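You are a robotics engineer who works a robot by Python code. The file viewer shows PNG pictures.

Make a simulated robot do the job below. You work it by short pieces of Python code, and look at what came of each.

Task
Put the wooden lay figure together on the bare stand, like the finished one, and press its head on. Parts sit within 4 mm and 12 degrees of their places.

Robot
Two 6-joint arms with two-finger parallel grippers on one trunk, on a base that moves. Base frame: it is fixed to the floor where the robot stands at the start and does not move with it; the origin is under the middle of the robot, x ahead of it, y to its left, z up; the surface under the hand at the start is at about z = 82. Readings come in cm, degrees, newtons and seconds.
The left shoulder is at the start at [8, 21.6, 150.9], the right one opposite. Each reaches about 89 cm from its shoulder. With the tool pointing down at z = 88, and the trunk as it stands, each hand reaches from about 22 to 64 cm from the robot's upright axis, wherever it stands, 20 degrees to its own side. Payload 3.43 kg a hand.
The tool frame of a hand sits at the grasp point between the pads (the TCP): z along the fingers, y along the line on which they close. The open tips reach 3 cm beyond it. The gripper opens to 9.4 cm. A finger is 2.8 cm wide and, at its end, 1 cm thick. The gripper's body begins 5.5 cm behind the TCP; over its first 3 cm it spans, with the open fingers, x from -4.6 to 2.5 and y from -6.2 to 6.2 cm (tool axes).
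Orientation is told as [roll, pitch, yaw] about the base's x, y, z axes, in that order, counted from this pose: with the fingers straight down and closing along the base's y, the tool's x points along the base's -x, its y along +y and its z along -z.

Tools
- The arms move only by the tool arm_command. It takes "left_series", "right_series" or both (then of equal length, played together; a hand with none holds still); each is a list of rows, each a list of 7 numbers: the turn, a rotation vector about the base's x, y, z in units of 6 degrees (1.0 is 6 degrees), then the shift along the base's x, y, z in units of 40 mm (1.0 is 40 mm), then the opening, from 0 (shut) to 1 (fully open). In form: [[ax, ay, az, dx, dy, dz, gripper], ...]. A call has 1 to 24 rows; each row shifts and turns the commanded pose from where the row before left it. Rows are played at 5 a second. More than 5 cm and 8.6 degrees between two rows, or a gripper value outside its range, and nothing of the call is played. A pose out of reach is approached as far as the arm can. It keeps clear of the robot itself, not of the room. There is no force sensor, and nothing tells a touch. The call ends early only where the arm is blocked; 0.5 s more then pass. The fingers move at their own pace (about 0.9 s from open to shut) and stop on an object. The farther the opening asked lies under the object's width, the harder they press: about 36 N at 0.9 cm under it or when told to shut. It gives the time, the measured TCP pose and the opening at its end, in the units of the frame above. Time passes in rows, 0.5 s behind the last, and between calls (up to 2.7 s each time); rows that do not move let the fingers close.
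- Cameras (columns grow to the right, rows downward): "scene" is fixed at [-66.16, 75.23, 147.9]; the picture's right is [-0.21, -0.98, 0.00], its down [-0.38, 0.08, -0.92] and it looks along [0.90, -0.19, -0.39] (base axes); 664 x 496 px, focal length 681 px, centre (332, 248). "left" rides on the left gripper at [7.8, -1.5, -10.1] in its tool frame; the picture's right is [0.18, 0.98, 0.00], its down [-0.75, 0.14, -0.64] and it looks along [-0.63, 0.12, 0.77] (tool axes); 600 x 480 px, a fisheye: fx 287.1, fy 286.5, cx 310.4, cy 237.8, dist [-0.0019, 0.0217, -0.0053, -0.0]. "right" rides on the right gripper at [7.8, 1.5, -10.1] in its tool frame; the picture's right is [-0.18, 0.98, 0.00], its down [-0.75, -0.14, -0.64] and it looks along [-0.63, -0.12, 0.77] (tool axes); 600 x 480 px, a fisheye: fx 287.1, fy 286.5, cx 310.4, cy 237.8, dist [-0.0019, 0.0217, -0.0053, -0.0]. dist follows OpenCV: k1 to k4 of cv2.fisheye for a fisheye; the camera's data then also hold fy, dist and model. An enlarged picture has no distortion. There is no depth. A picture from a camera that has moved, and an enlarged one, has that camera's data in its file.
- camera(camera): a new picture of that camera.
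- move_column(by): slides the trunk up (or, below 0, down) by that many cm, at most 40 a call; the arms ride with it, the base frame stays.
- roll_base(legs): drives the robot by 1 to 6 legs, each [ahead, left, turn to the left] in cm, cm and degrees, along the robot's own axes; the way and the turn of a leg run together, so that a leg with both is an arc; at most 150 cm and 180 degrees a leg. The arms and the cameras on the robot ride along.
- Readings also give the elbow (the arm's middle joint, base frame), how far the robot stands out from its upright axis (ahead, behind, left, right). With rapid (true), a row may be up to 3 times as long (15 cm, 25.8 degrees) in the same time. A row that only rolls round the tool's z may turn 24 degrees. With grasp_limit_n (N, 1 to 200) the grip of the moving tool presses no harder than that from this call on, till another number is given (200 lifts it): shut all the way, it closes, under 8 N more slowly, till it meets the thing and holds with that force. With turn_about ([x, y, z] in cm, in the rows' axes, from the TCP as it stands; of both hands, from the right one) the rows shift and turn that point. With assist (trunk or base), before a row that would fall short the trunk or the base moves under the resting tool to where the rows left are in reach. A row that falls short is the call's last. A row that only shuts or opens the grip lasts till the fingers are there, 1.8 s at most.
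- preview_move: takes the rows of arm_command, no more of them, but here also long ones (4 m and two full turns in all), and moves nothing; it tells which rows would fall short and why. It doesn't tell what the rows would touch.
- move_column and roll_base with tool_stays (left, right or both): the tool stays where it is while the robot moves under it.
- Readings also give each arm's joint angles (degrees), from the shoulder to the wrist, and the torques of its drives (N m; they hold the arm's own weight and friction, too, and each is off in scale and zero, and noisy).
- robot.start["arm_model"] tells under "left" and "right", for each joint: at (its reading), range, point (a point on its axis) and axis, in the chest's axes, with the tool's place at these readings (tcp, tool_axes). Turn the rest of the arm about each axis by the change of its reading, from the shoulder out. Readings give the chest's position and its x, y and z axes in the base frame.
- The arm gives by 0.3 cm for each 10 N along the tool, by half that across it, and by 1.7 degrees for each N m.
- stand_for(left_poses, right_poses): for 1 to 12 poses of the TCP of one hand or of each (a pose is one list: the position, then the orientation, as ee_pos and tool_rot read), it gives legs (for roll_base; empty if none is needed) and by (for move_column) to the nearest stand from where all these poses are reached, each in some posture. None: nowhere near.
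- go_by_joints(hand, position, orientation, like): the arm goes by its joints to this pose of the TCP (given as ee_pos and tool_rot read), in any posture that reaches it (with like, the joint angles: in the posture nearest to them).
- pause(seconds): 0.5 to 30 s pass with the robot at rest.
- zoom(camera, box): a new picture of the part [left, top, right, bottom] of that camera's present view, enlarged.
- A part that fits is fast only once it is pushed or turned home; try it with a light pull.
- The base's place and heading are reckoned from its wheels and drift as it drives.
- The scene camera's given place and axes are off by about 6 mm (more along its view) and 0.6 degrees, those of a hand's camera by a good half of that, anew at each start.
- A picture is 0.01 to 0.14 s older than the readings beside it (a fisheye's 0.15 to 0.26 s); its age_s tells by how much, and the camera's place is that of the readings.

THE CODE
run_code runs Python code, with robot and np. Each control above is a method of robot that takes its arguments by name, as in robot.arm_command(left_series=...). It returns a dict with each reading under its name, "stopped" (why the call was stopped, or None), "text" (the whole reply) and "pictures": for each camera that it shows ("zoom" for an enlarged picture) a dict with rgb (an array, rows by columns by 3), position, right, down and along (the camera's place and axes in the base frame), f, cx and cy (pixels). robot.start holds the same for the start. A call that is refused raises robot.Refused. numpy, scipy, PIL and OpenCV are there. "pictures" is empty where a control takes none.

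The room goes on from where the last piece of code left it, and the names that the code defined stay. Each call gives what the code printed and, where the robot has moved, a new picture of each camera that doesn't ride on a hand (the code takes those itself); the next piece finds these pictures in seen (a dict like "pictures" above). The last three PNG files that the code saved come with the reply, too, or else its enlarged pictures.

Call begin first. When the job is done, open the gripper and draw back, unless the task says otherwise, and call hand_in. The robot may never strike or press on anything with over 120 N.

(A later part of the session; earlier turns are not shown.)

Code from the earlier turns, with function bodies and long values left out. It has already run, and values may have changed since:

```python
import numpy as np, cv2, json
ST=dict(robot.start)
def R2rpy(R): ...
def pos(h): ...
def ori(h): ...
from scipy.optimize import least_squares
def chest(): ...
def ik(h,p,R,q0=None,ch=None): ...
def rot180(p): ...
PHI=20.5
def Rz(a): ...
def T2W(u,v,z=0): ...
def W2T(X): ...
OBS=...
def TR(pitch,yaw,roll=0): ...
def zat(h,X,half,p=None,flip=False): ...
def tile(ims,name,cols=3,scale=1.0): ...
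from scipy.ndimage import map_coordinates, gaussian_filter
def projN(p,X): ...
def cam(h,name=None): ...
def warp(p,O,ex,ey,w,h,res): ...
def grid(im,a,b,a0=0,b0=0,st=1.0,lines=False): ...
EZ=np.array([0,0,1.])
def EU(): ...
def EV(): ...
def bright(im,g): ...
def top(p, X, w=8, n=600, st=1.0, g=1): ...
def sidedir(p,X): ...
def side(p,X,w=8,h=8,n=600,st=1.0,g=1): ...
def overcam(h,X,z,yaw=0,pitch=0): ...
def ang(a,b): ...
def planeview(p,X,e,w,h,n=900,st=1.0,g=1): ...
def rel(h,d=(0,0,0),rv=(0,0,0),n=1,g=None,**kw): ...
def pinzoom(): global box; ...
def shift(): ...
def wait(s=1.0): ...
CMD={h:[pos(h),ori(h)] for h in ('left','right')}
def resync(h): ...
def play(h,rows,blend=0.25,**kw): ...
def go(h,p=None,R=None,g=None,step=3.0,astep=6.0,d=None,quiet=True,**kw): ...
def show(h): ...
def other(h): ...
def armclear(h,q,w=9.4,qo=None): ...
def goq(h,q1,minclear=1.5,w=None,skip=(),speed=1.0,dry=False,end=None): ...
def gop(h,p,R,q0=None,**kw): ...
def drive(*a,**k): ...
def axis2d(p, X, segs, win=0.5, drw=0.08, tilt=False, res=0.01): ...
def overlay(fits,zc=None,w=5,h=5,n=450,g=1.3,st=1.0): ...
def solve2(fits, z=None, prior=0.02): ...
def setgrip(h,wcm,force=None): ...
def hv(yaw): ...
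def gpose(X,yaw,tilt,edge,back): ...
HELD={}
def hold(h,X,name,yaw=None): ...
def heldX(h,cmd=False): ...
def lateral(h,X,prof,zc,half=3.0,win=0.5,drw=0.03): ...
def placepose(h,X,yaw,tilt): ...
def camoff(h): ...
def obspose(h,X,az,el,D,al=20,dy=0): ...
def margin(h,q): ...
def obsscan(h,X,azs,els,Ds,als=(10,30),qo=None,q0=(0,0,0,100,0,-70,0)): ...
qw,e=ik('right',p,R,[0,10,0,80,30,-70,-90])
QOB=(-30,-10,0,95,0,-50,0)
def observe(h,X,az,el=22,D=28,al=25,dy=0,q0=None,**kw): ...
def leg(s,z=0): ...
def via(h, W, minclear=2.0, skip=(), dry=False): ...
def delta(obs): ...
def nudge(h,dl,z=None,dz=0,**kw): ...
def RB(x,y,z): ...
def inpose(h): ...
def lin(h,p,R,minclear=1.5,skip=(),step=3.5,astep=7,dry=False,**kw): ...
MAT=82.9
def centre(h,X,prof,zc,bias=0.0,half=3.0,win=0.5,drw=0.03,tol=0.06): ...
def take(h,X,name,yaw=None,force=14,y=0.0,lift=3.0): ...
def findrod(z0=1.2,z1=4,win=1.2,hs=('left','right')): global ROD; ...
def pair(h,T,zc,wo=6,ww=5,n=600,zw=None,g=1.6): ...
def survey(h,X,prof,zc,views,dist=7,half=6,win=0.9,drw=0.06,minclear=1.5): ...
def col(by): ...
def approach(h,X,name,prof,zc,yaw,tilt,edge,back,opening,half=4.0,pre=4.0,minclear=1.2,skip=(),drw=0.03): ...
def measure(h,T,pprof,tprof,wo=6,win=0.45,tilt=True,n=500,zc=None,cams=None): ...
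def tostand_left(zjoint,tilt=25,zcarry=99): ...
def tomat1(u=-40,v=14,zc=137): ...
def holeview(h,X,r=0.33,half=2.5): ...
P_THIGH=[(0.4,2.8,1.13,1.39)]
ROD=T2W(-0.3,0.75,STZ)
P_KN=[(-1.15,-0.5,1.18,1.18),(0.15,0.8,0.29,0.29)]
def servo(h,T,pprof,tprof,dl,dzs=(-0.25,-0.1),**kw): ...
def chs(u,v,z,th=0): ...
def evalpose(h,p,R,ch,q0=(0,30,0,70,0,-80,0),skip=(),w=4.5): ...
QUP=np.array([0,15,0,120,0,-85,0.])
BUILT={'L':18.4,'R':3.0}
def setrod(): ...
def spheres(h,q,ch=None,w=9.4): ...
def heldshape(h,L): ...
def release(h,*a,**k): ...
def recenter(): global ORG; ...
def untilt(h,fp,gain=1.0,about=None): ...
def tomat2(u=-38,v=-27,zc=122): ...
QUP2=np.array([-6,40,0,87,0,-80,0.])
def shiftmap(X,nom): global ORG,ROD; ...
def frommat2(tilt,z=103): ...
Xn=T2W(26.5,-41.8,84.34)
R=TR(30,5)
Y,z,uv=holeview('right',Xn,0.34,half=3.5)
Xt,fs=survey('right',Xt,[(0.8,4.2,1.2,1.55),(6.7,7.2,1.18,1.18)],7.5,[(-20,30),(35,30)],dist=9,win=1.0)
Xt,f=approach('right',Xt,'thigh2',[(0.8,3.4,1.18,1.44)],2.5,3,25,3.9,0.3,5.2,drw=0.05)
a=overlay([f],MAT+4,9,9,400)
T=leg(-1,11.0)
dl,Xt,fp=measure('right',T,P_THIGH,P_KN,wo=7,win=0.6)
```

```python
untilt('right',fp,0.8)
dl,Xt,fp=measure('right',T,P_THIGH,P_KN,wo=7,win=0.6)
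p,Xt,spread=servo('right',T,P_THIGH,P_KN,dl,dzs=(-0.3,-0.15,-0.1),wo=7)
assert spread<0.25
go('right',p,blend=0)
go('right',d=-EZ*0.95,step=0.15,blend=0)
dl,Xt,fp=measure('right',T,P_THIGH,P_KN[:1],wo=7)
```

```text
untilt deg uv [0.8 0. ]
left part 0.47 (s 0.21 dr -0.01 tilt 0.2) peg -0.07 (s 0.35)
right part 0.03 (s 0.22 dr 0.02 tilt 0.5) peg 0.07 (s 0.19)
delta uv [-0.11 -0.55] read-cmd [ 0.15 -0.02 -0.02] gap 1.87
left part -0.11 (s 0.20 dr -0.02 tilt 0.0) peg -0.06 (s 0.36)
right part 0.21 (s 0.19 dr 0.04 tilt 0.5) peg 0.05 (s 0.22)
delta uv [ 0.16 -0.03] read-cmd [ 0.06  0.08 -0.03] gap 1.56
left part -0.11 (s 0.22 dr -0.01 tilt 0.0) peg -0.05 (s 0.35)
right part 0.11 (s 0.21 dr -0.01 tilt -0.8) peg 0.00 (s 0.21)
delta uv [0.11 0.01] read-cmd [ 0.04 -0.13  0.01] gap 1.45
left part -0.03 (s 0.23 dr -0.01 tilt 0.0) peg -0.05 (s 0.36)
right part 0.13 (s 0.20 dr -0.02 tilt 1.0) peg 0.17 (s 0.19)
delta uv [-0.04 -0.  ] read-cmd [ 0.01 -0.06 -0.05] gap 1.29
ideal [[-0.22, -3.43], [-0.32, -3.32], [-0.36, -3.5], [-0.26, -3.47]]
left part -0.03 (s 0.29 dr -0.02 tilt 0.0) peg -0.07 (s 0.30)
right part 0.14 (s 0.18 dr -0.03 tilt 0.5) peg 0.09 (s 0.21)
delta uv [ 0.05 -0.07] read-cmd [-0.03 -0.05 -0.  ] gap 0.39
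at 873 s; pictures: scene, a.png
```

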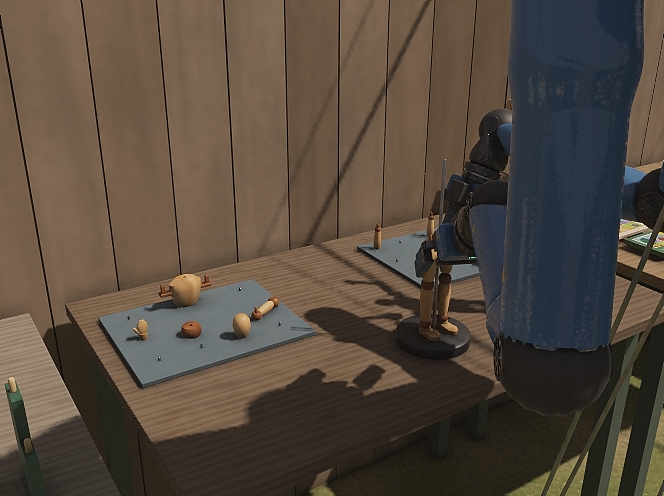

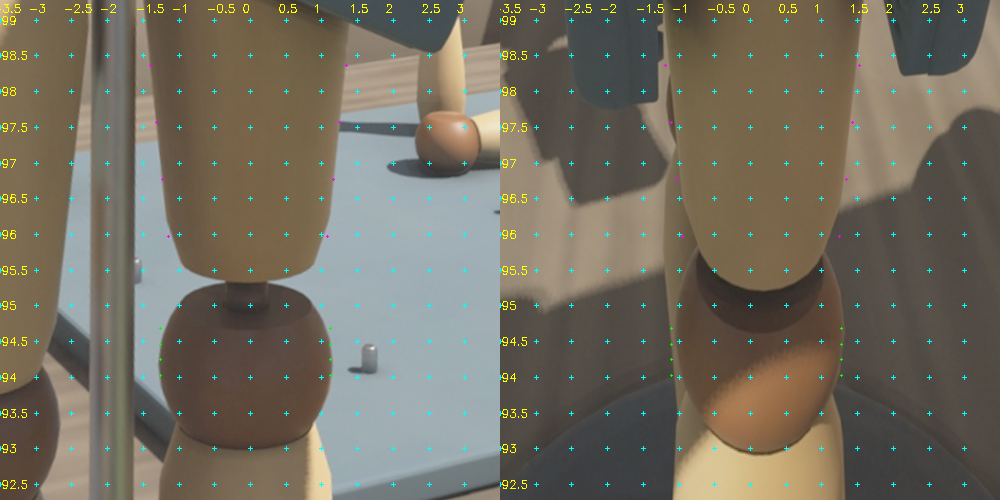

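```python
go('right',d=-EZ*0.6,step=0.15,blend=0)
release('right',4.8,0.5,3)
BUILT['R']=18.4;setrod()
lin('right',pos('right')+EZ*3.8,TR(25,90),minclear=0.0)
lin('right',T2W(-11,-4.3,108.5),TR(25,88),minclear=0.2)
lin('right',T2W(-20,-5,106),TR(25,65))
observe('left',ROD*[1,1,0]+EZ*99,-15,10,30,30)
z=zat('left',ROD+EZ*12,13);tile([side(z,ROD+EZ*11,16,26,800,g=1.3)],'a.png')
z=zat('left',ROD+EZ*18,5)
P_HIP=[(-0.9,-0.4,1.17,1.17),(0.15,0.7,0.29,0.29)]
for s in (1,-1):
    f=axis2d(z,leg(s,18.55),P_HIP,win=0.8);print(s,f['dc'],f['s'])
print(axis2d(z,ROD,[(19,22,0.3,0.3)],win=0.5)['dc'])
```

```text
1 0.08000000000000074 0.25956930507180836
-1 0.020000000000000684 0.27692687939173694
0.03000000000000047
at 886 s; pictures: scene, a.png
```

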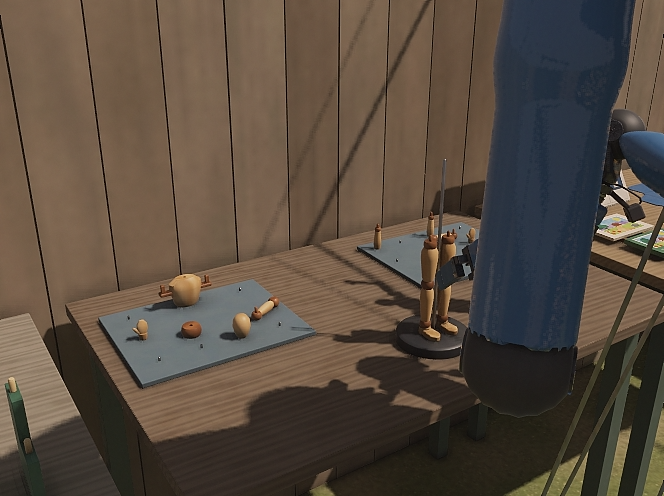

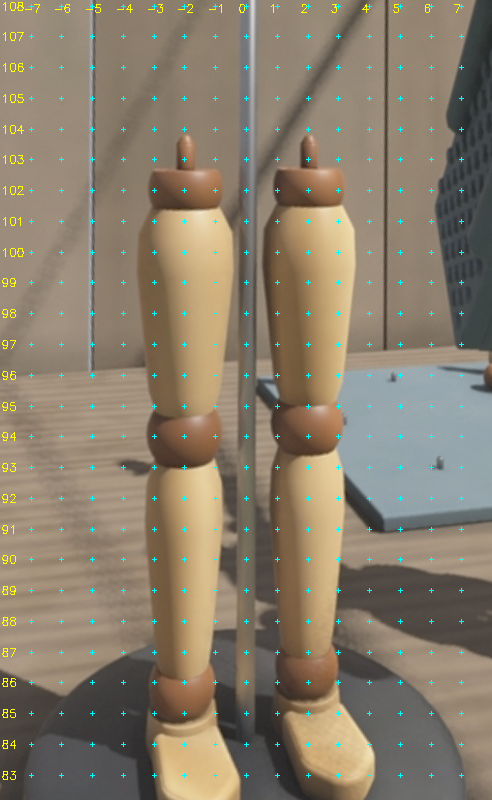

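```python
tomat2(-40,-27,136)
setgrip('right',7)
Xn=T2W(26.5,-41.8,84.34);Xp=T2W(18.76,-32.92,86.32)
p,R=overcam('right',Xp-EU()*1.5-EV()*2,96);lin('right',p,R)
Y,z,uv=holeview('right',Xn,0.34,half=3.5);shiftmap(Y,(26.5,-41.8))
Xp,zp,uv=holeview('right',T2W(18.76,-32.92,86.35),0.34,half=4.5)
tile([top(zp,Xp,9,n=800,st=0.5)],'a.png');print(W2T(zp['position']))
```

```text
drive [[-9.7, -0.1, 0.0]] (10.4, 'figarms/body')
base at [-62.37   5.2  150.49] 20.285129354645388
drive [[0.1, -32.2, 0.0]] (15.6, 'figh1/body')
base at [-61.96 -26.34 150.53] 20.127516859684153
drive [[21.8, -0.2, 0.0]] (15.4, 'poster/finger')
base at [-40.28 -26.95 150.55] 20.156385441612997
chest z 135.94
hole [ 26.17 -42.13  84.34] 0.99 0.349
map shifted [-0.33 -0.33  0.  ]
hole [ 18.78 -32.89  86.35] 0.95 0.341
[ 17.71 -34.85 105.65]
at 918 s; pictures: scene, a.png
```

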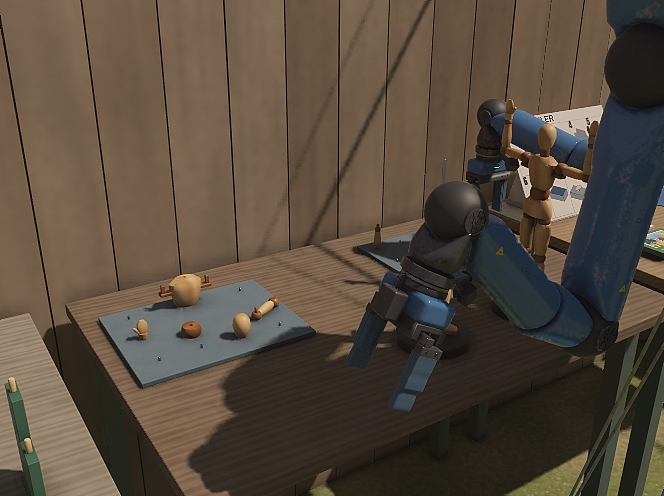

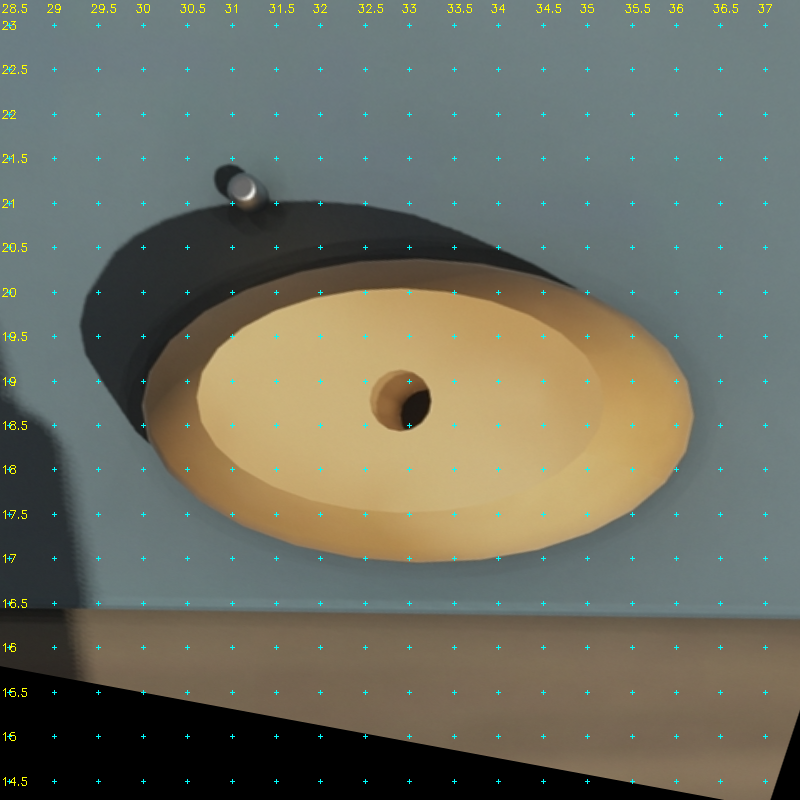

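```python
Xp0=Xp*[1,1,0]+EZ*82.82
setgrip('right',5.8)
p,R=gpose(Xp0-EV()*0.15,-91,0,0.35,0)
lin('right',p+EZ*6,R)
Y,z,uv=holeview('right',Xp,0.34,half=3.5);Xp0=Y*[1,1,0]+EZ*82.82
p,R=gpose(Xp0-EV()*0.1,-91,0,0.35,0)
lin('right',p,R,skip=('pelvis','table'),step=1.2)
Y,z,uv=holeview('right',Y,0.34,half=4);Xp0=Y*[1,1,0]+EZ*82.82;print(ori('right').T@(Xp0-pos('right')))
take('right',Xp0,'pelvis',-1.2,force=15,lift=4)
heldshape('right',[(1.5,3.5)])
Y,z2,uv=holeview('right',heldX('right')+EZ*3.53,0.34,half=4);print(W2T(heldX('right')))
tile([rot180(z),rot180(z2)],'a.png',scale=0.7)
```

```text
hole [ 18.93 -32.97  86.35] 1.0 0.34
hole [ 18.83 -32.83  86.35] 1.0 0.342
[ 0.31 -0.08  3.49]
width 3.74
width 3.74 off [ 0.33 -0.13  3.49]
hole [ 19.06 -33.04  90.14] 0.93 0.346
[ 18.75 -32.88  86.61]
at 932 s; pictures: scene, a.png
```

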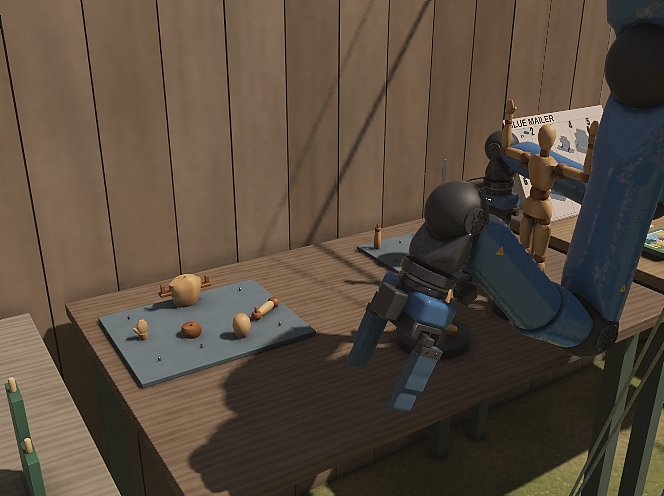

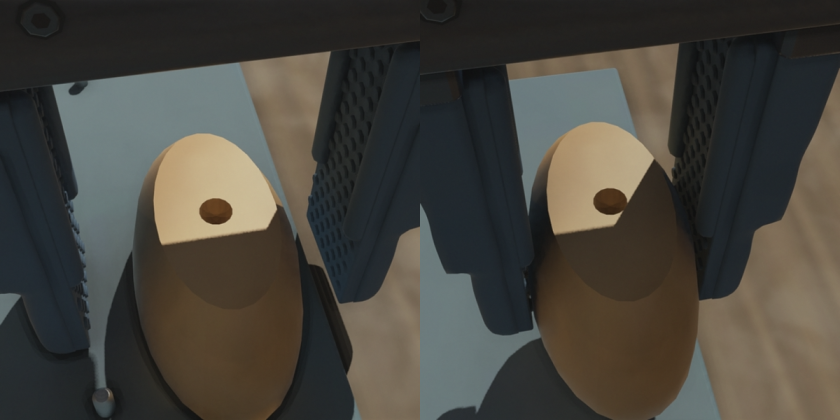

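```python
X=heldX('right')
z=zat('right',X+EZ*1.5,5)
tile([side(z,X+EZ*1.5,9,9,600,st=0.5,g=1.3),top(z,X+EZ*3.53,8,st=0.5,g=1.3)],'a.png');show('right');print(R2rpy(CMD['right'][1]))
```

```text
right T [ 18.75 -33.21  90.1 ] rpy [-0.2, 0.0, -90.9] w 3.74 j [-16.9, 30.2, 0.0, 74.0, 0.0, -104.5, 107.5]
[ -0.09  -0.   -70.46]
at 932 s; pictures: a.png
```

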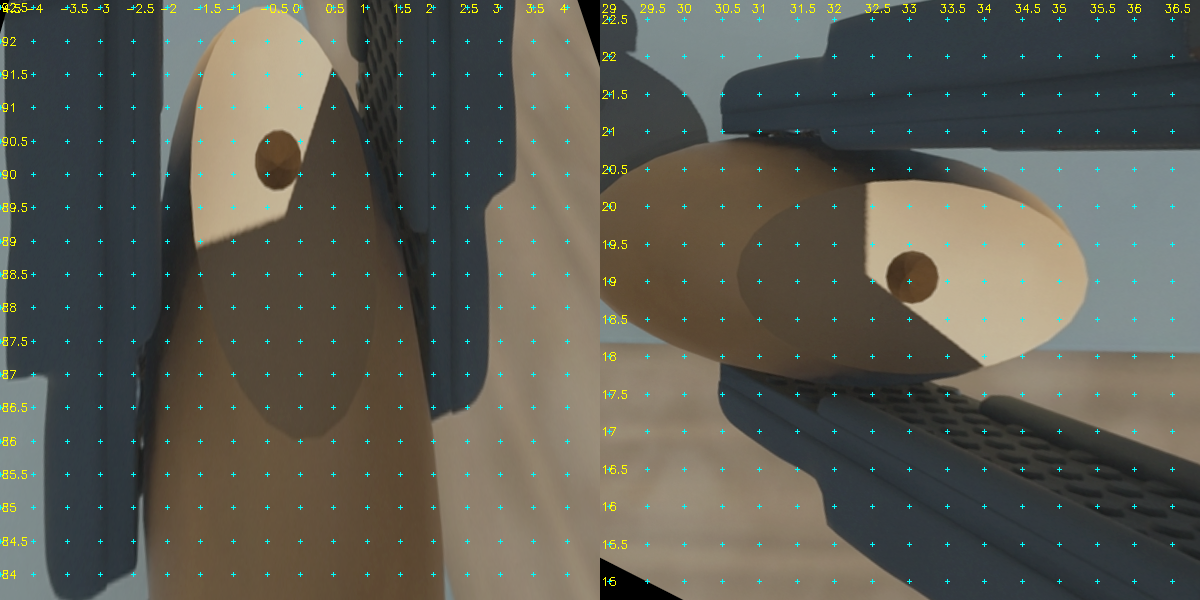

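```python
go('right',d=[0,0,3])
lin('right',T2W(20,-42,97),TR(12,0))
def frommat2(tilt,yaw=45):
    col(150.8-chest()[0][2])
    goq('right',QUP2);goq('right',QUP)
    drive(-64,W2T(chest()[0])[1])
    goq('right',[0,-10,0,125,0,-85,0]);lin('right',inpose('right')[0]+EZ*3,TR(tilt,yaw))
    drive(-64,5.5);drive(-52,5.5)
frommat2(20,20)
print(ST['right_gripper_width'])
STG=T2W(-7,14,82.05)
p,R=placepose('right',STG+EZ*8,0,0);print(lin('right',T2W(-17,5,100),TR(5,0),dry=True),ik('right',p,R),ik('right',p-EZ*8,R))
```

```text
chest z 150.68
lag [-0.36 -0.68  0.37] [ 0.02 -0.21  0.37]
drive [[-24.1, -0.1, 0.0]] (16.1, 'poster/held')
base at [-63.7  -26.54 150.7 ] 20.138275787443597
drive [[-1.0, 32.0, 0.0]] (18.4, 'figh1/body')
base at [-63.85   4.69 150.58] 20.034993773974744
drive [[11.7, 0.7, 0.0]] (10.0, 'figarms/body')
base at [-51.63   5.48 150.68] 19.998770869544416
3.74
((10.4, 'figarms/body'), array([ -40.5 ,   -3.36,    0.  ,  111.02,   -3.32, -103.79,   39.1 ])) (array([-39.43,  20.78,   0.  ,  68.5 ,  -0.01, -89.27,  38.93]), 1.785729973004649e-14) (array([-39.43,  25.82,   0.  ,  45.53,  -0.02, -71.34,  38.93]), 4.337865782014725e-14)
at 958 s; pictures: scene
```

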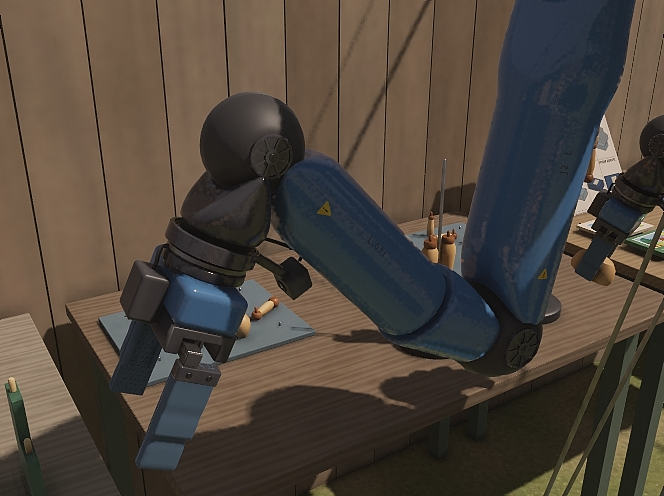

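```python
lin('right',T2W(-17,5,100),TR(5,0))
lin('right',*placepose('right',STG+EZ*5,0,0))
p,R=placepose('right',STG+EZ*0.15,0,0)
lin('right',p+EZ*0.8,R,skip=('table',),step=1.2);go('right',p,step=0.25)
setgrip('right',4.6);setgrip('right',6.5);HELD['right']=None
go('right',d=[0,0,7])
Xp,zp,uv=holeview('right',STG+EZ*3.53,0.34,half=4.5)
OBS['pelvis']=(tuple(W2T(STG+EZ*1.5-EU()*1.5)),tuple(W2T(STG+EZ*1.5+EU()*1.5)),2.2)
lin('right',T2W(-18,3,100),TR(10,15));lin('right',*inpose('right'));setgrip('right',9.4)
goq('left',[30,0,0,125,0,-100,0]);setgrip('left',7)
gop('left',T2W(-7,17,99),TR(12,0),QOB)
Xp,zl,uv=holeview('left',Xp,0.34,half=4.5)
tile([top(zp,Xp,9,n=500,st=0.5),top(zl,Xp,9,n=500,st=0.5)],'a.png')
```

```text
hole [-7.12 14.1  85.58] 0.98 0.339
hole [-7.26 14.06 85.58] 0.98 0.34
at 984 s; pictures: scene, a.png
```

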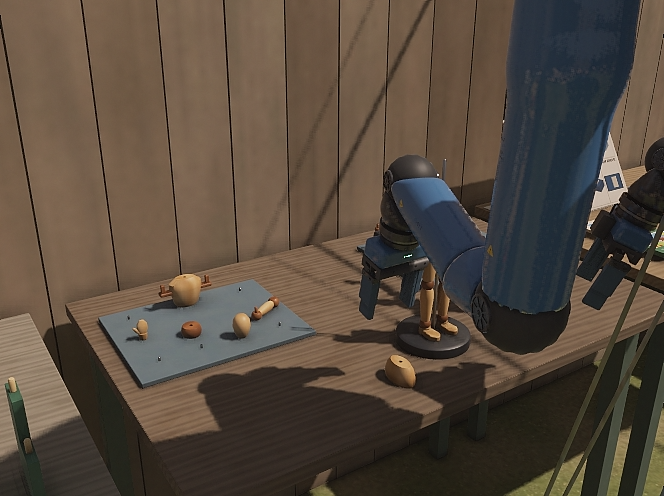

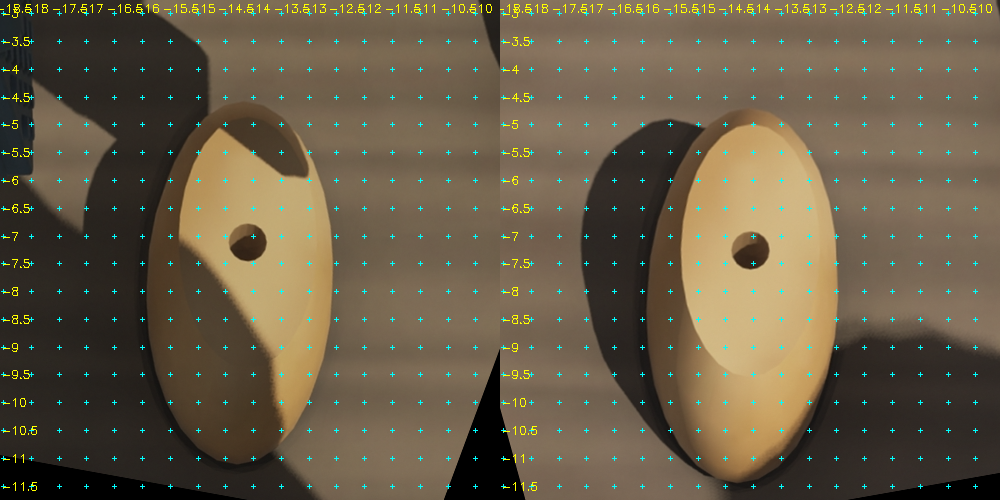

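```python
Xp0=Xp*[1,1,0]+EZ*82.08
R=TR(42,-90);lin('left',T2W(-7,24,97),TR(25,-60));lin('left',Xp0+EZ*2-R[:,2]*7.5,R)
za=zat('left',Xp0+EZ*1.7,5)
lin('left',T2W(-12,20,97),TR(35,-40))
p,R=gpose(Xp0,-0.5,45,0.27,-0.87);lin('left',p-R[:,2]*5+EZ*0.5,R,skip=('pelvis',))
zb=zat('left',Xp0+EZ*1.7,4)
tile([side(za,Xp0+EZ*1.7,8,6,675,st=0.5,g=1.2),side(zb,Xp0+EZ*1.7,6,6,675,st=0.5,g=1.2)],'a.png');print(W2T(za['position']),W2T(zb['position']))
```

```text
[-8.38 31.83 92.22] [-25.15  12.64  91.33]
at 993 s; pictures: scene, a.png
```

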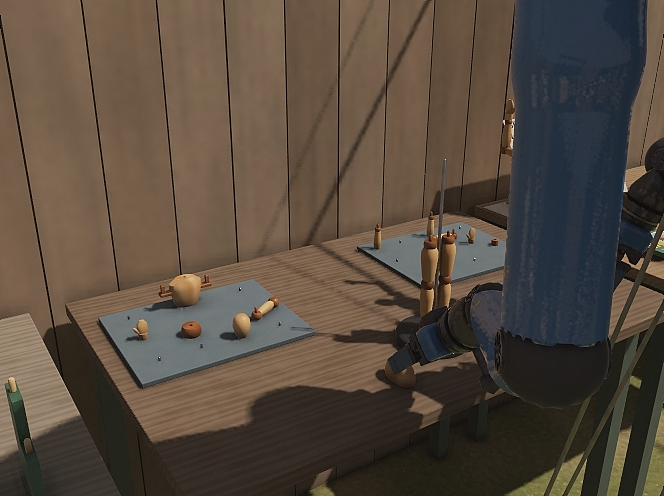

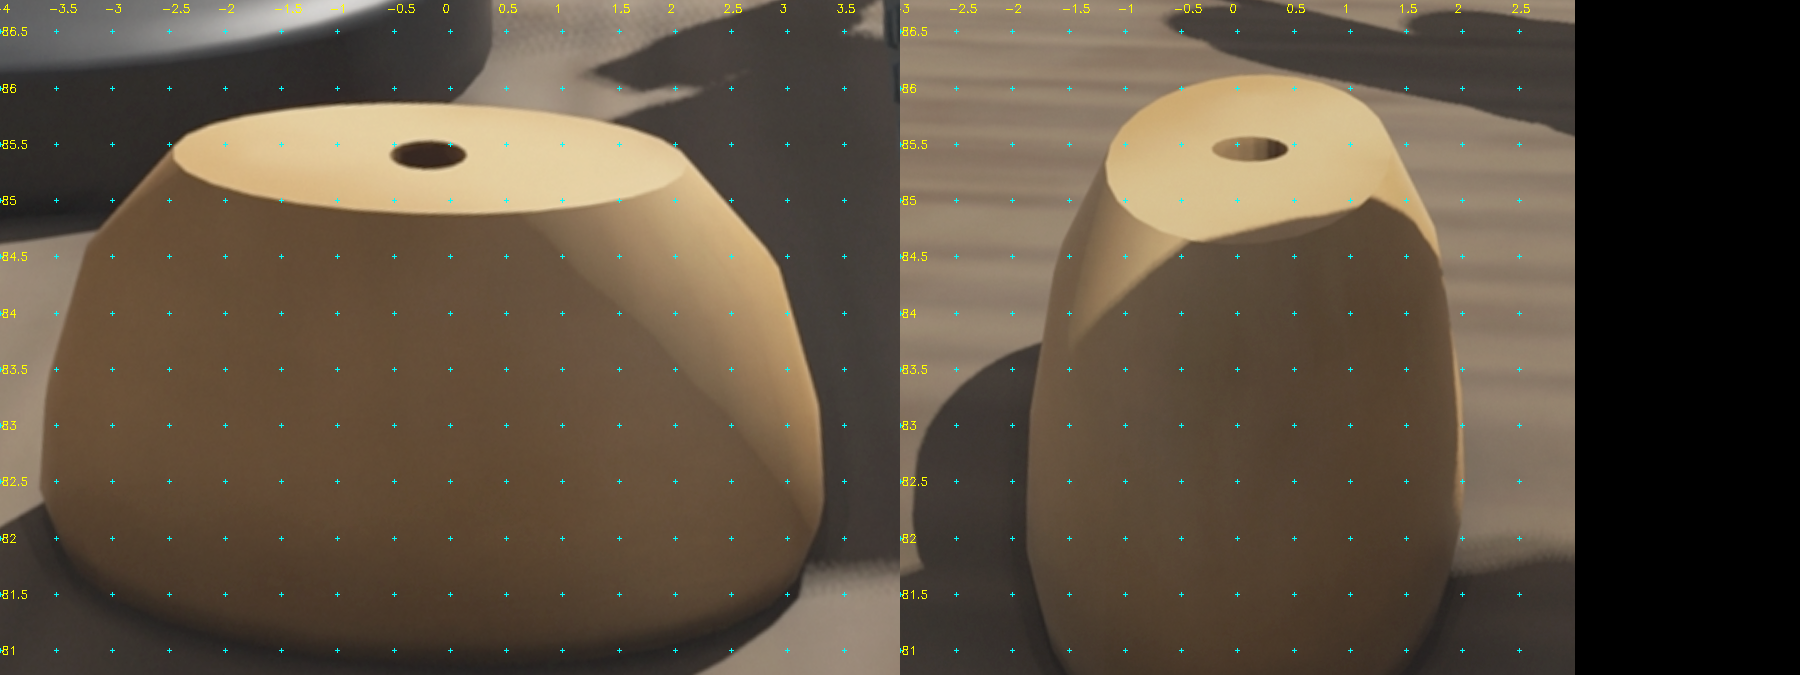

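```python
from scipy.spatial import ConvexHull
SH={'pelvis':[(0,3.3,1.82),(0.4,3.48,1.925),(1.25,3.43,1.9),(2.55,3.08,1.7),(3.45,2.28,1.26)]}
def hullfit(p,X,rings,yaw=0,win=0.5,res=0.01,free_z=True):
    # rings (z,a,b): a along heading yaw, b across
    X=np.array(X,float);e,d=sidedir(p,X);C=np.array(p['position'])
    th=np.linspace(0,2*np.pi,96,endpoint=False);A=hv(yaw);B=hv(yaw+90)
    P=np.vstack([z*EZ+np.outer(a*np.cos(th),A)+np.outer(b*np.sin(th),B) for z,a,b in rings])
    zm_=np.mean([r[0] for r in rings])
    def plane(W):
        r=W-C;k=((X-C)@d)/(r@d);Q=C+r*k[:,None]-X;return np.c_[Q@e,Q[:,2]]
    H=plane(P+X);H=H[ConvexHull(H).vertices];H=np.vstack([H,H[:1]])
    L=np.r_[0,np.cumsum(np.linalg.norm(np.diff(H,axis=0),axis=1))];s=np.linspace(0,L[-1],220,endpoint=False)
    M=np.c_[np.interp(s,L,H[:,0]),np.interp(s,L,H[:,1])];Tn=np.roll(M,-1,0)-np.roll(M,1,0);N=np.c_[Tn[:,1],-Tn[:,0]];N/=np.linalg.norm(N,axis=1)[:,None]
    lo=M.min(0)-win-0.6;hi=M.max(0)+win+0.6;a=np.arange(lo[0],hi[0],res);b=np.arange(lo[1],hi[1],res)
    W=X+a[None,:,None]*e+b[:,None,None]*EZ;uv=projN(p,W.reshape(-1,3)).reshape(len(b),len(a),2).astype(np.float32)
    rgb=cv2.remap(np.ascontiguousarray(p['rgb']).astype(np.float32),uv[...,0],uv[...,1],cv2.INTER_LINEAR)
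    im=np.log(rgb+12);gx=gaussian_filter(im,(1.5,1.5,0),order=(0,1,0));gy=gaussian_filter(im,(1.5,1.5,0),order=(1,0,0))
    wood=gaussian_filter(((rgb[...,0]>1.15*rgb[...,2])&(rgb[...,0]>15)).astype(np.float32),2)
    def samp(I,Q): return map_coordinates(I,[(Q[...,1]-lo[1])/res,(Q[...,0]-lo[0])/res],order=1,mode='nearest')
    def G(Q,Nn):
        g=np.stack([samp(gx[...,k],Q)*Nn[...,0]+samp(gy[...,k],Q)*Nn[...,1] for k in range(3)],-1);m=g.mean(-1,keepdims=True)
        return np.sqrt(m[...,0]**2+6*((g-m)**2).sum(-1))*samp(wood,Q-Nn*0.08)
    def tf(x): return M+np.c_[x[0]+x[2]*(M[:,1]-zm_),x[1]-x[2]*M[:,0]]
    def score(x): return np.sqrt(G(tf(x),N)+1e-4).mean()
    g1=np.arange(-win,win+1e-6,0.04);best=(-1,)
    for t in np.radians([-4,-2,0,2,4]):
        Q0=tf([0,0,t])[::2]
        Q=Q0[None,None]+np.stack(np.meshgrid(g1,g1,indexing='ij'),-1)[:,:,None,:]
        sc=np.sqrt(G(Q,N[::2])+1e-4).mean(-1);i,j=np.unravel_index(sc.argmax(),sc.shape)
        if sc[i,j]>best[0]: best=(sc[i,j],g1[i],g1[j],t)
    x=np.r_[best[1:],0.]
    for w in (0.14,0.09,0.07):
        ts=np.arange(-w,w+1e-6,0.005);Q=(tf(x)+N*x[3])[:,None]+N[:,None]*ts[None,:,None];g=G(Q,N[:,None]);k=g.argmax(1);off=ts[k];wt=np.minimum(g.max(1)/0.03,1)*(k>0)*(k<len(ts)-1)
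        J=np.c_[N[:,0],N[:,1],N[:,0]*(M[:,1]-zm_)-N[:,1]*M[:,0],np.ones(len(M))]
        r=least_squares(lambda y:np.r_[wt*(off-J@y),y[3]*1.0],np.zeros(4),loss='cauchy',f_scale=0.015);x=x+r.x
    pts=tf(x)+N*x[3];good=(wt>0.3)&(np.abs(off-J@r.x)<0.03)
    dc,dz,t=x[:3]
    return dict(s=float(good.mean()),dc=float(dc),dz=float(dz),dr=float(x[3]),t=float(t),zm=zm_,e=e,d=d,X=X,p=p,segs=[],pts=pts,good=good,c=lambda z:dc+t*(z-zm_))
_overlay=overlay
def overlay(fits,zc=None,w=5,h=5,n=450,g=1.3,st=1.0):
    im=_overlay(fits,zc,w,h,n,g,st);f0=fits[0];zc=f0['X'][2]+f0['zm'] if zc is None else zc;res=h/n;nx=im.shape[1]
    for f in fits:
        if 'pts' in f:
            off=(f['X']-f0['X'])@f['e']
            for (s,z),gd in zip(f['pts'][::2],f['good'][::2]): cv2.circle(im,(int(round((s+off)/res+nx/2)),int(round(n/2-(f['X'][2]+z-zc)/res))),1,(0,255,0) if gd else (255,0,0),-1)
    return im
def rep(f): return 'dc %.2f c0 %.2f dz %.2f tilt %.1f dr %.2f good %.2f'%(f['dc'],f['c'](0),f['dz'],np.degrees(f['t']),f['dr'],f['s'])
fa=hullfit(za,Xp0,SH['pelvis'],-0.5);fb=hullfit(zb,Xp0,SH['pelvis'],-0.5);print(rep(fa));print(rep(fb))
tile([overlay([fa],None,8,6,500),overlay([fb],None,6,6,500)],'a.png')
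```

```text
dc -0.20 c0 -0.21 dz -0.07 tilt 0.3 dr -0.03 good 0.86
dc 0.10 c0 0.11 dz 0.02 tilt -0.1 dr -0.05 good 0.86
at 993 s; pictures: a.png
```

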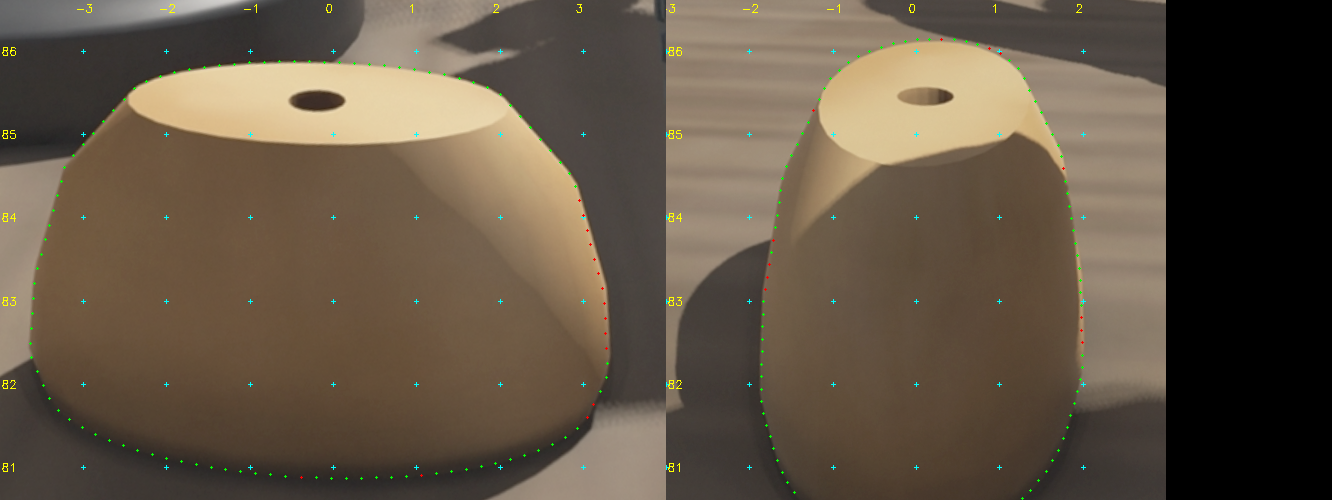

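```python
def centre_hull(h,X,rings,yaw,zc,half,tol=0.06,n=7):
    for k in range(n):
        f=hullfit(zat(h,X+EZ*zc,half),X,rings,yaw,win=0.4);X=X+f['e']*f['dc']
        y=(ori(h).T@(X+EZ*zc*0.5-pos(h)))[1];print('y %.2f'%y,rep(f))
        if abs(y)<tol: break
        if k<n-1: go(h,d=CMD[h][1][:,1]*y*0.5,blend=0)
    return X,f
Xp0=solve2([fa,fb]);Xp0[2]=82.05
setgrip('left',5.6)
p,R=gpose(Xp0,-0.5,45,0.38,-0.84)
lin('left',p+EZ*0.5,R,skip=('pelvis','table'),step=1.2);go('left',p,step=0.3)
Xp0,f=centre_hull('left',Xp0,SH['pelvis'],-0.5,1.7,4)
print('z err',(pos('left')-p)[2])
take('left',Xp0,'pelvis',-0.5,force=10,lift=4)
X=heldX('left');g=hullfit(zat('left',X+EZ*1.7,4),X,SH['pelvis'],-0.5);print(rep(g))
wait(3);g=hullfit(zat('left',X+EZ*1.7,4),X,SH['pelvis'],-0.5);print(rep(g))
tile([overlay([f],None,7,7,500),overlay([g],None,7,7,500)],'a.png')
```

```text
y 0.08 dc -0.12 c0 -0.14 dz -0.04 tilt 0.8 dr -0.03 good 0.92
y 0.03 dc 0.09 c0 0.08 dz -0.03 tilt 0.1 dr -0.02 good 0.96
z err 0.018679656440355075
width 3.75
width 3.75 off [ 1.38 -0.07  3.26]
dc 0.01 c0 0.01 dz -0.20 tilt -0.0 dr 0.01 good 0.70
dc 0.01 c0 0.01 dz -0.20 tilt 0.0 dr 0.01 good 0.70
at 1009 s; pictures: scene, a.png
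```

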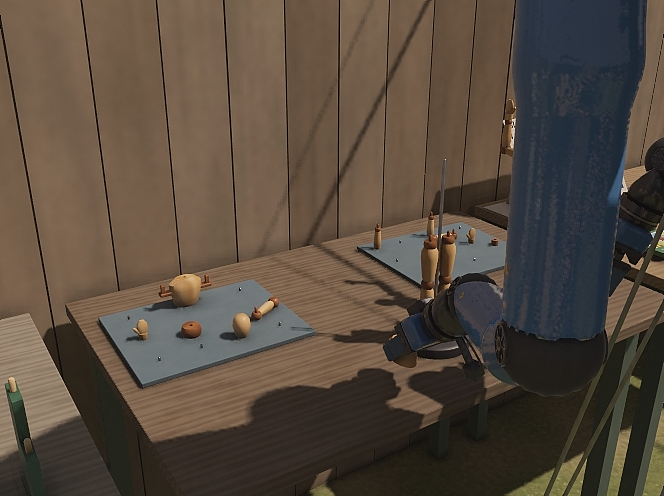

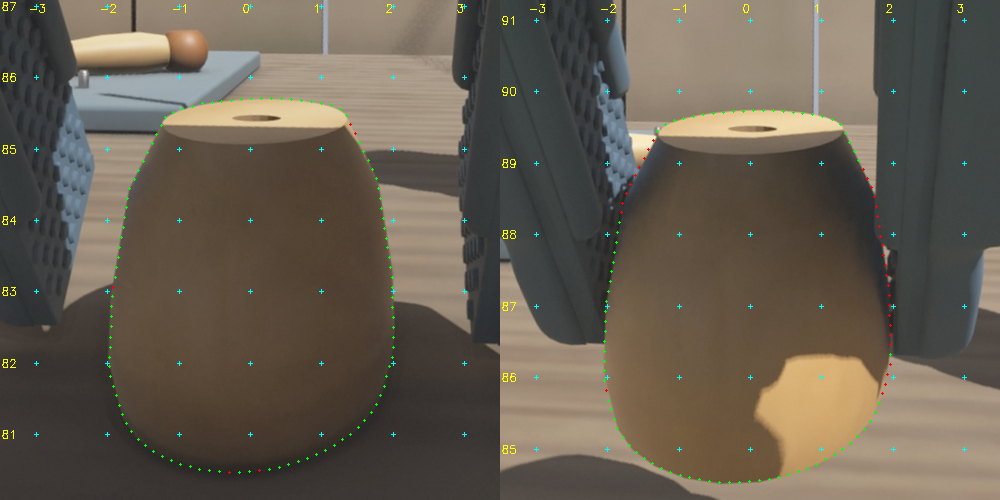

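```python
heldshape('left',[(1.5,2.0)]);HELD['left']['sph']+=[(HELD['left']['off']+HELD['left']['up']*1.5+HELD['left']['fw']*s,1.9) for s in (-1.7,1.7)]
lin('left',T2W(-8,16,100),TR(45,-20))
lin('left',T2W(-3,14,112),TR(45,-70))
lin('left',*placepose('left',ROD*[1,1,0]+EZ*119+EV()*8,-90,45));show('left')
TOP=ROD*[1,1,0]+EZ*117.3
p,R=placepose('left',TOP+EZ*1,-90,45);qw,e=ik('left',p,R);print(qw,e)
obsscan('right',TOP,(0,20),(-15,0),(26,30),als=(15,30),qo=qw,q0=(-20,-30,0,125,0,-20,0))
```

```text
Traceback (most recent call last):
  File "code121", line 5, in <module>
    lin('left',*placepose('left',ROD*[1,1,0]+EZ*119+EV()*8,-90,45));show('left')
    ~~~^^^^^^^^^^^^^^^^^^^^^^^^^^^^^^^^^^^^^^^^^^^^^^^^^^^^^^^^^^^^
  File "code65", line 11, in lin
    if e>0.05: raise RuntimeError('unreachable at %.2f %s %.2f'%(s,q,e))
               ^^^^^^^^^^^^^^^^^^^^^^^^^^^^^^^^^^^^^^^^^^^^^^^^^^^^^^^^^
RuntimeError: unreachable at 1.00 [  -3.37   22.08    0.    109.23   51.52 -115.    -56.11] 0.21
at 1013 s; pictures: scene
```

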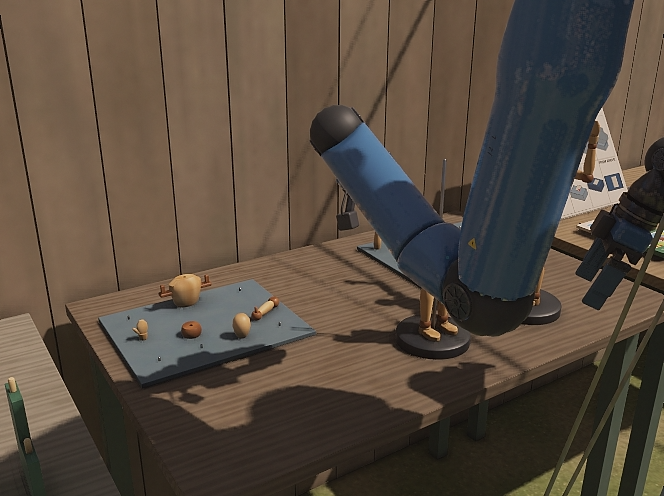

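```python
lin('left',*placepose('left',ROD*[1,1,0]+EZ*120+EV()*7-EU()*2,-70,45));show('left')
TOP=ROD*[1,1,0]+EZ*117.3
p,R=placepose('left',TOP+EZ*1.5,-90,45);qw,e=ik('left',p,R);print(qw,e)
obsscan('right',TOP,(0,20),(-15,0),(26,30),als=(15,30),qo=qw,q0=(-20,-30,0,125,0,-20,0))
```

```text
left T [ -3.01   8.27 123.14] rpy [-0.4, -45.1, -69.8] w 3.75 j [-7.5, 13.9, 0.0, 124.5, 41.2, -108.0, -37.9]
[ -13.82   23.75    0.    106.3    46.35 -108.72  -51.55] 1.9481011916868014e-14
0 -15 26 15 [-62. -30.   0. 129. -85. -61.  81.] (8.6, 'arm:finger/body')
0 -15 26 30 [-55. -28.   0. 131. -64. -61.  65.] (8.8, 'arm:finger/finger')
0 -15 30 15 [-74. -33.   0. 128. -89. -74.  85.] (10.1, 'arm:finger/elbow')
0 -15 30 30 [-66. -31.   0. 132. -70. -70.  73.] (10.3, 'arm:body/elbow')
0 0 26 15 [-57. -26.   0. 143. -60. -69.  53.] (6.2, 'arm:finger/body')
0 0 26 30 [-50. -21.   0. 143. -42. -78.  41.] (7.9, 'arm:finger/body')
0 0 30 15 [-70. -29.   0. 145. -67. -78.  59.] (9.4, 'arm:finger/elbow')
0 0 30 30 [-60. -25.   0. 146. -49. -83.  49.] (9.7, 'arm:finger/elbow')
20 -15 26 15 [-14. -41.   0. 133.  68.  -7. -68.] (8.2, 'figh1/body')
20 -15 26 30 [-16. -36.   0. 136.  11. -25. -12.] (7.9, 'figh1/body')
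20 -15 30 15 [-11. -47.   0. 133. -66.  10.  66.] (8.3, 'figh1/finger')
20 -15 30 30 [-14. -43.   0. 136.  21. -19. -22.] (8.3, 'figh1/finger')
at 1015 s; pictures: scene
```

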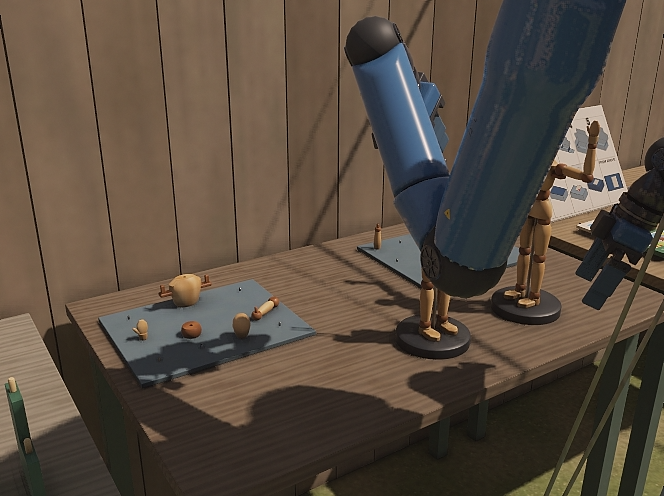

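```python
observe('right',TOP,12,-15,26,30,q0=(-30,-35,0,133,-30,-35,30));show('right')
ims=findrod(30,32.6,win=1.0);recenter();TOP=ROD*[1,1,0]+EZ*117.3
zr=zat('right',ROD+EZ*19.5,4.5);zl=zat('left',ROD+EZ*19.5,4.5)
fr=[axis2d(z,ROD,[(19.8,22,0.3,0.3)],win=0.5,drw=0.03) for z in (zr,zl)];R0_=solve2(fr);print('rod at hips',W2T(R0_))
HP={}
fs2=[[f] for f in fr]
for s in (1,-1):
    fs=[axis2d(z,leg(s,18.55),P_HIP,win=0.5,drw=0.03) for z in (zr,zl)];HP[s]=solve2(fs);print(s,(Rz(-PHI)@(HP[s]-R0_))[:2],[round(f['s'],2) for f in fs])
    for k in (0,1): fs2[k].append(fs[k])
tile(ims+[overlay(f,103,7,7,400) for f in fs2],'a.png',cols=4)
```

```text
right T [-13.17  -4.18 115.26] rpy [-0.5, -75.1, 12.7] w 9.42 j [-34.3, -35.4, 0.0, 135.0, -41.2, -32.5, 42.1]
rod [-0.    0.73 84.18] [-0.61, -0.53] [0.08, 0.18]
rod at hips [-0.36  0.05 84.18]
1 [0.01 2.05] [0.26, 0.2]
-1 [ 0.04 -2.12] [0.24, 0.22]
at 1018 s; pictures: scene, a.png
```

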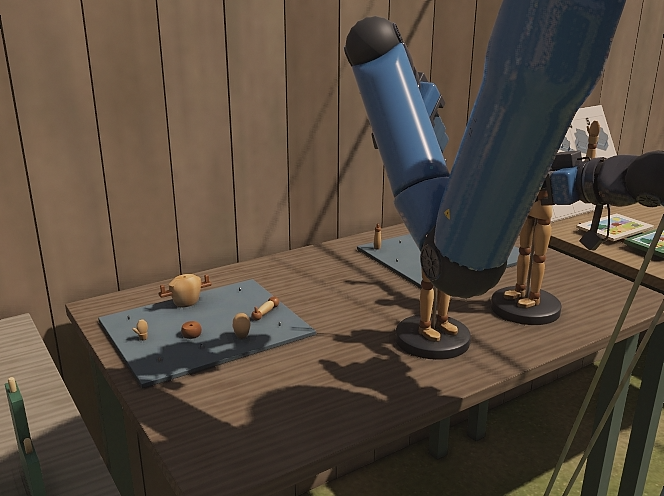

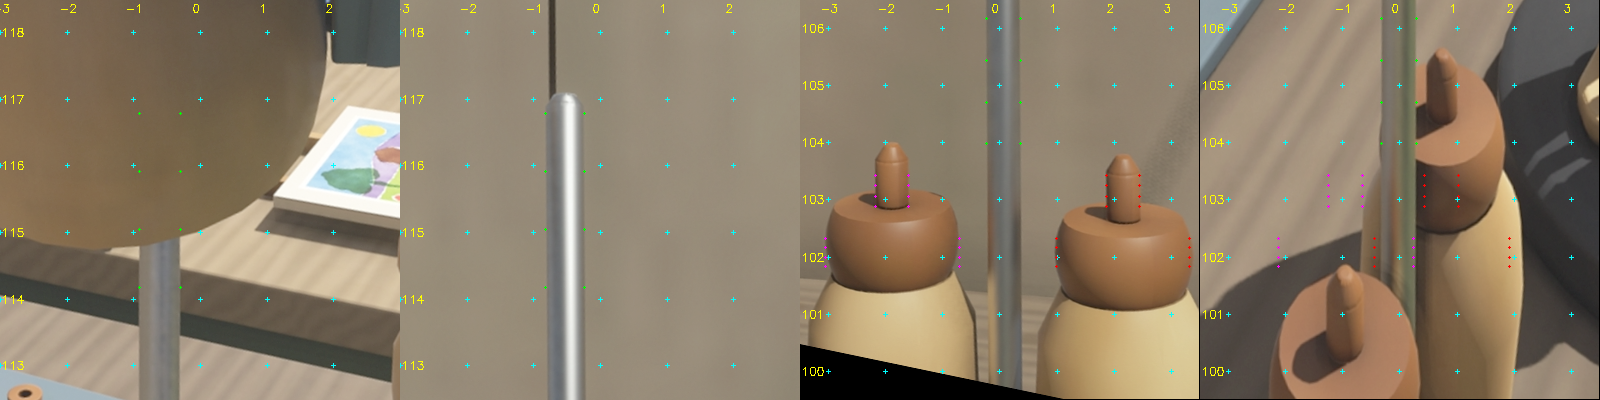

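```python
TOP=ROD*[1,1,0]+EZ*117.15
def measure_h(h,T,rings,tprof,yaw=None,wo=(9,7),n=550,win=0.5,zc=None,twin=0.5):
    X=heldX(h);ims=[];fp=[];ft=[];zc=X[2]+0.3 if zc is None else zc
    if yaw is None:
        fw=CMD[h][1]@HELD[h]['fw'] if HELD[h].get('fw') is not None else hv(0);yaw=np.degrees(np.arctan2(fw[1],fw[0]))-PHI
    for c,w in zip((other(h),h),wo):
        z=zat(c,np.array([T[0],T[1],zc]),w*0.62)
        a=hullfit(z,X,rings,yaw,win=win);b=axis2d(z,T,tprof,win=twin,drw=0.03)
        fp.append(a);ft.append(b);ims.append(overlay([b,a],zc,w,w,n,g=1.5,st=0.5))
        print(c,'part %.2f'%((X-T)@a['e']+a['c'](0)),rep(a),'| peg %.2f (s %.2f)'%(b['dc'],b['s']))
    Xp=solve2(fp,0);Xt=solve2(ft);dl=Xp-Xt;dl[2]=0
    print('delta uv',(Rz(-PHI)@dl)[:2],'read-cmd',Rz(-PHI)@(pos(h)-CMD[h][0]),'bottom z (observer)',round(X[2]+fp[0]['dz'],2));tile(ims,'a.png')
    return dl,Xt,fp
P_ROD=[(-3.3,-1.2,0.3,0.3)]
lin('left',*placepose('left',TOP+EZ*2.4,-90,45),minclear=0.3)
go('left',*placepose('left',TOP+EZ*1.2,-90,45),step=0.6)
dl,Xt,fp=measure_h('left',TOP,SH['pelvis'],P_ROD)
X=heldX('left')+EZ*fp[0]['dz'];tile([top(fp[0]['p'],X,8,n=600,st=0.5,g=1.6)],'b.png')
```

```text
right part -0.07 dc 0.05 c0 0.06 dz -0.11 tilt -0.4 dr -0.04 good 0.66 | peg 0.00 (s 0.16)
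left part -0.02 dc -0.08 c0 -0.09 dz -0.15 tilt 0.2 dr -0.01 good 0.71 | peg -0.06 (s 0.25)
delta uv [-0.05  0.06] read-cmd [-0.06  0.09 -0.12] bottom z (observer) 118.08
at 1021 s; pictures: scene, a.png, b.png
```

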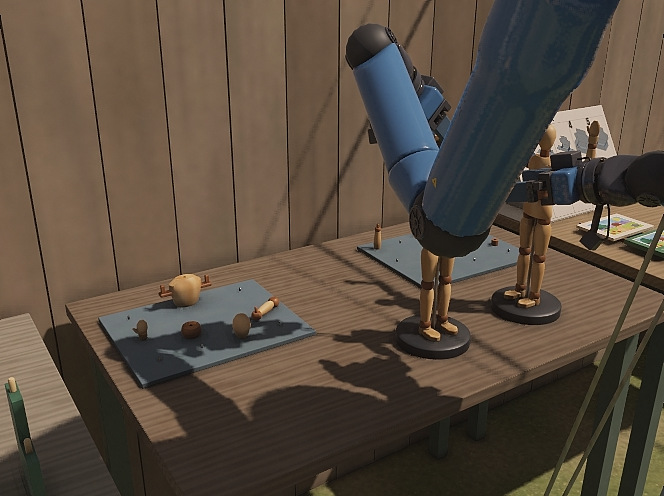

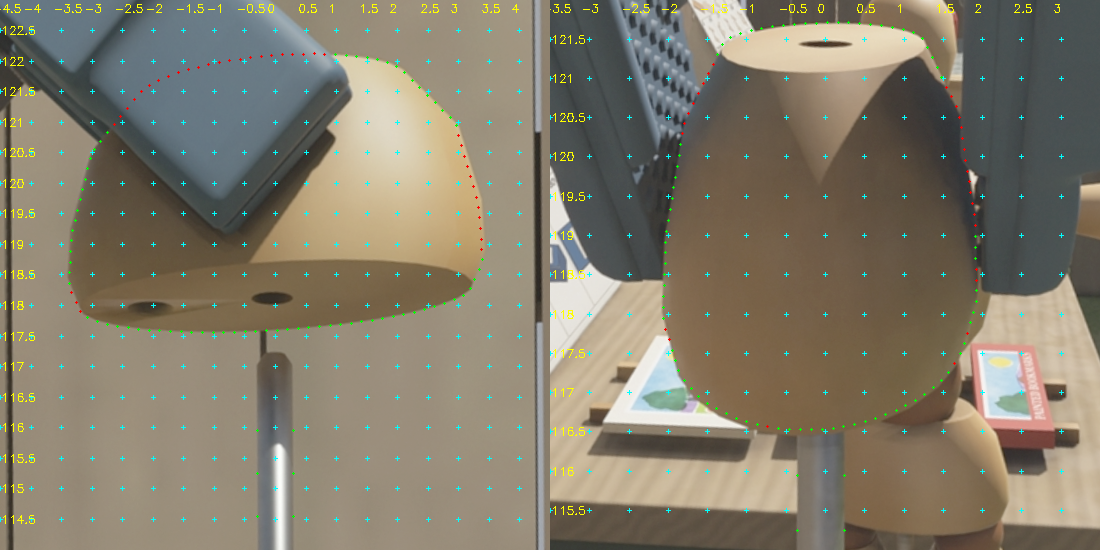

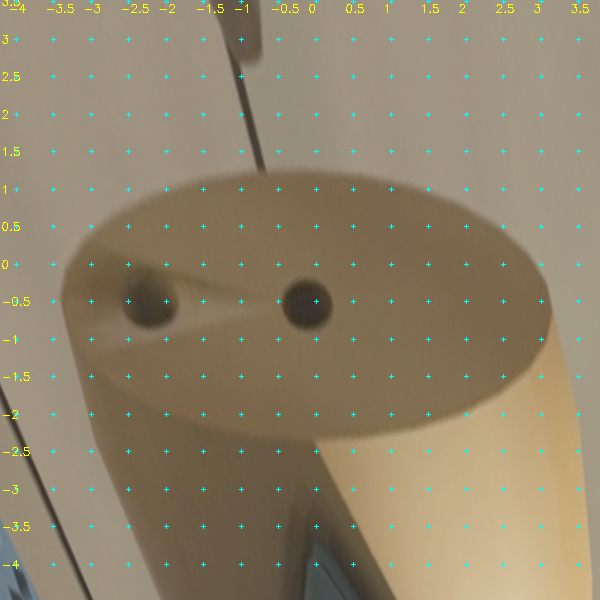

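```python
z=zat('right',X,3.6)
im=top(z,X,8,n=900,st=1,g=1).astype(float)
g_=im.mean(2);lo,hi=np.percentile(g_[300:600,150:780],[2,99.5]);im2=np.clip((im-lo*0.8)/(hi-lo*0.8)*230,0,255)
tile([rot180(z)['rgb'] if z['down'][2]>0 else z['rgb'],im2[150:750]],'a.png')
```

```text
at 1021 s; pictures: a.png
```

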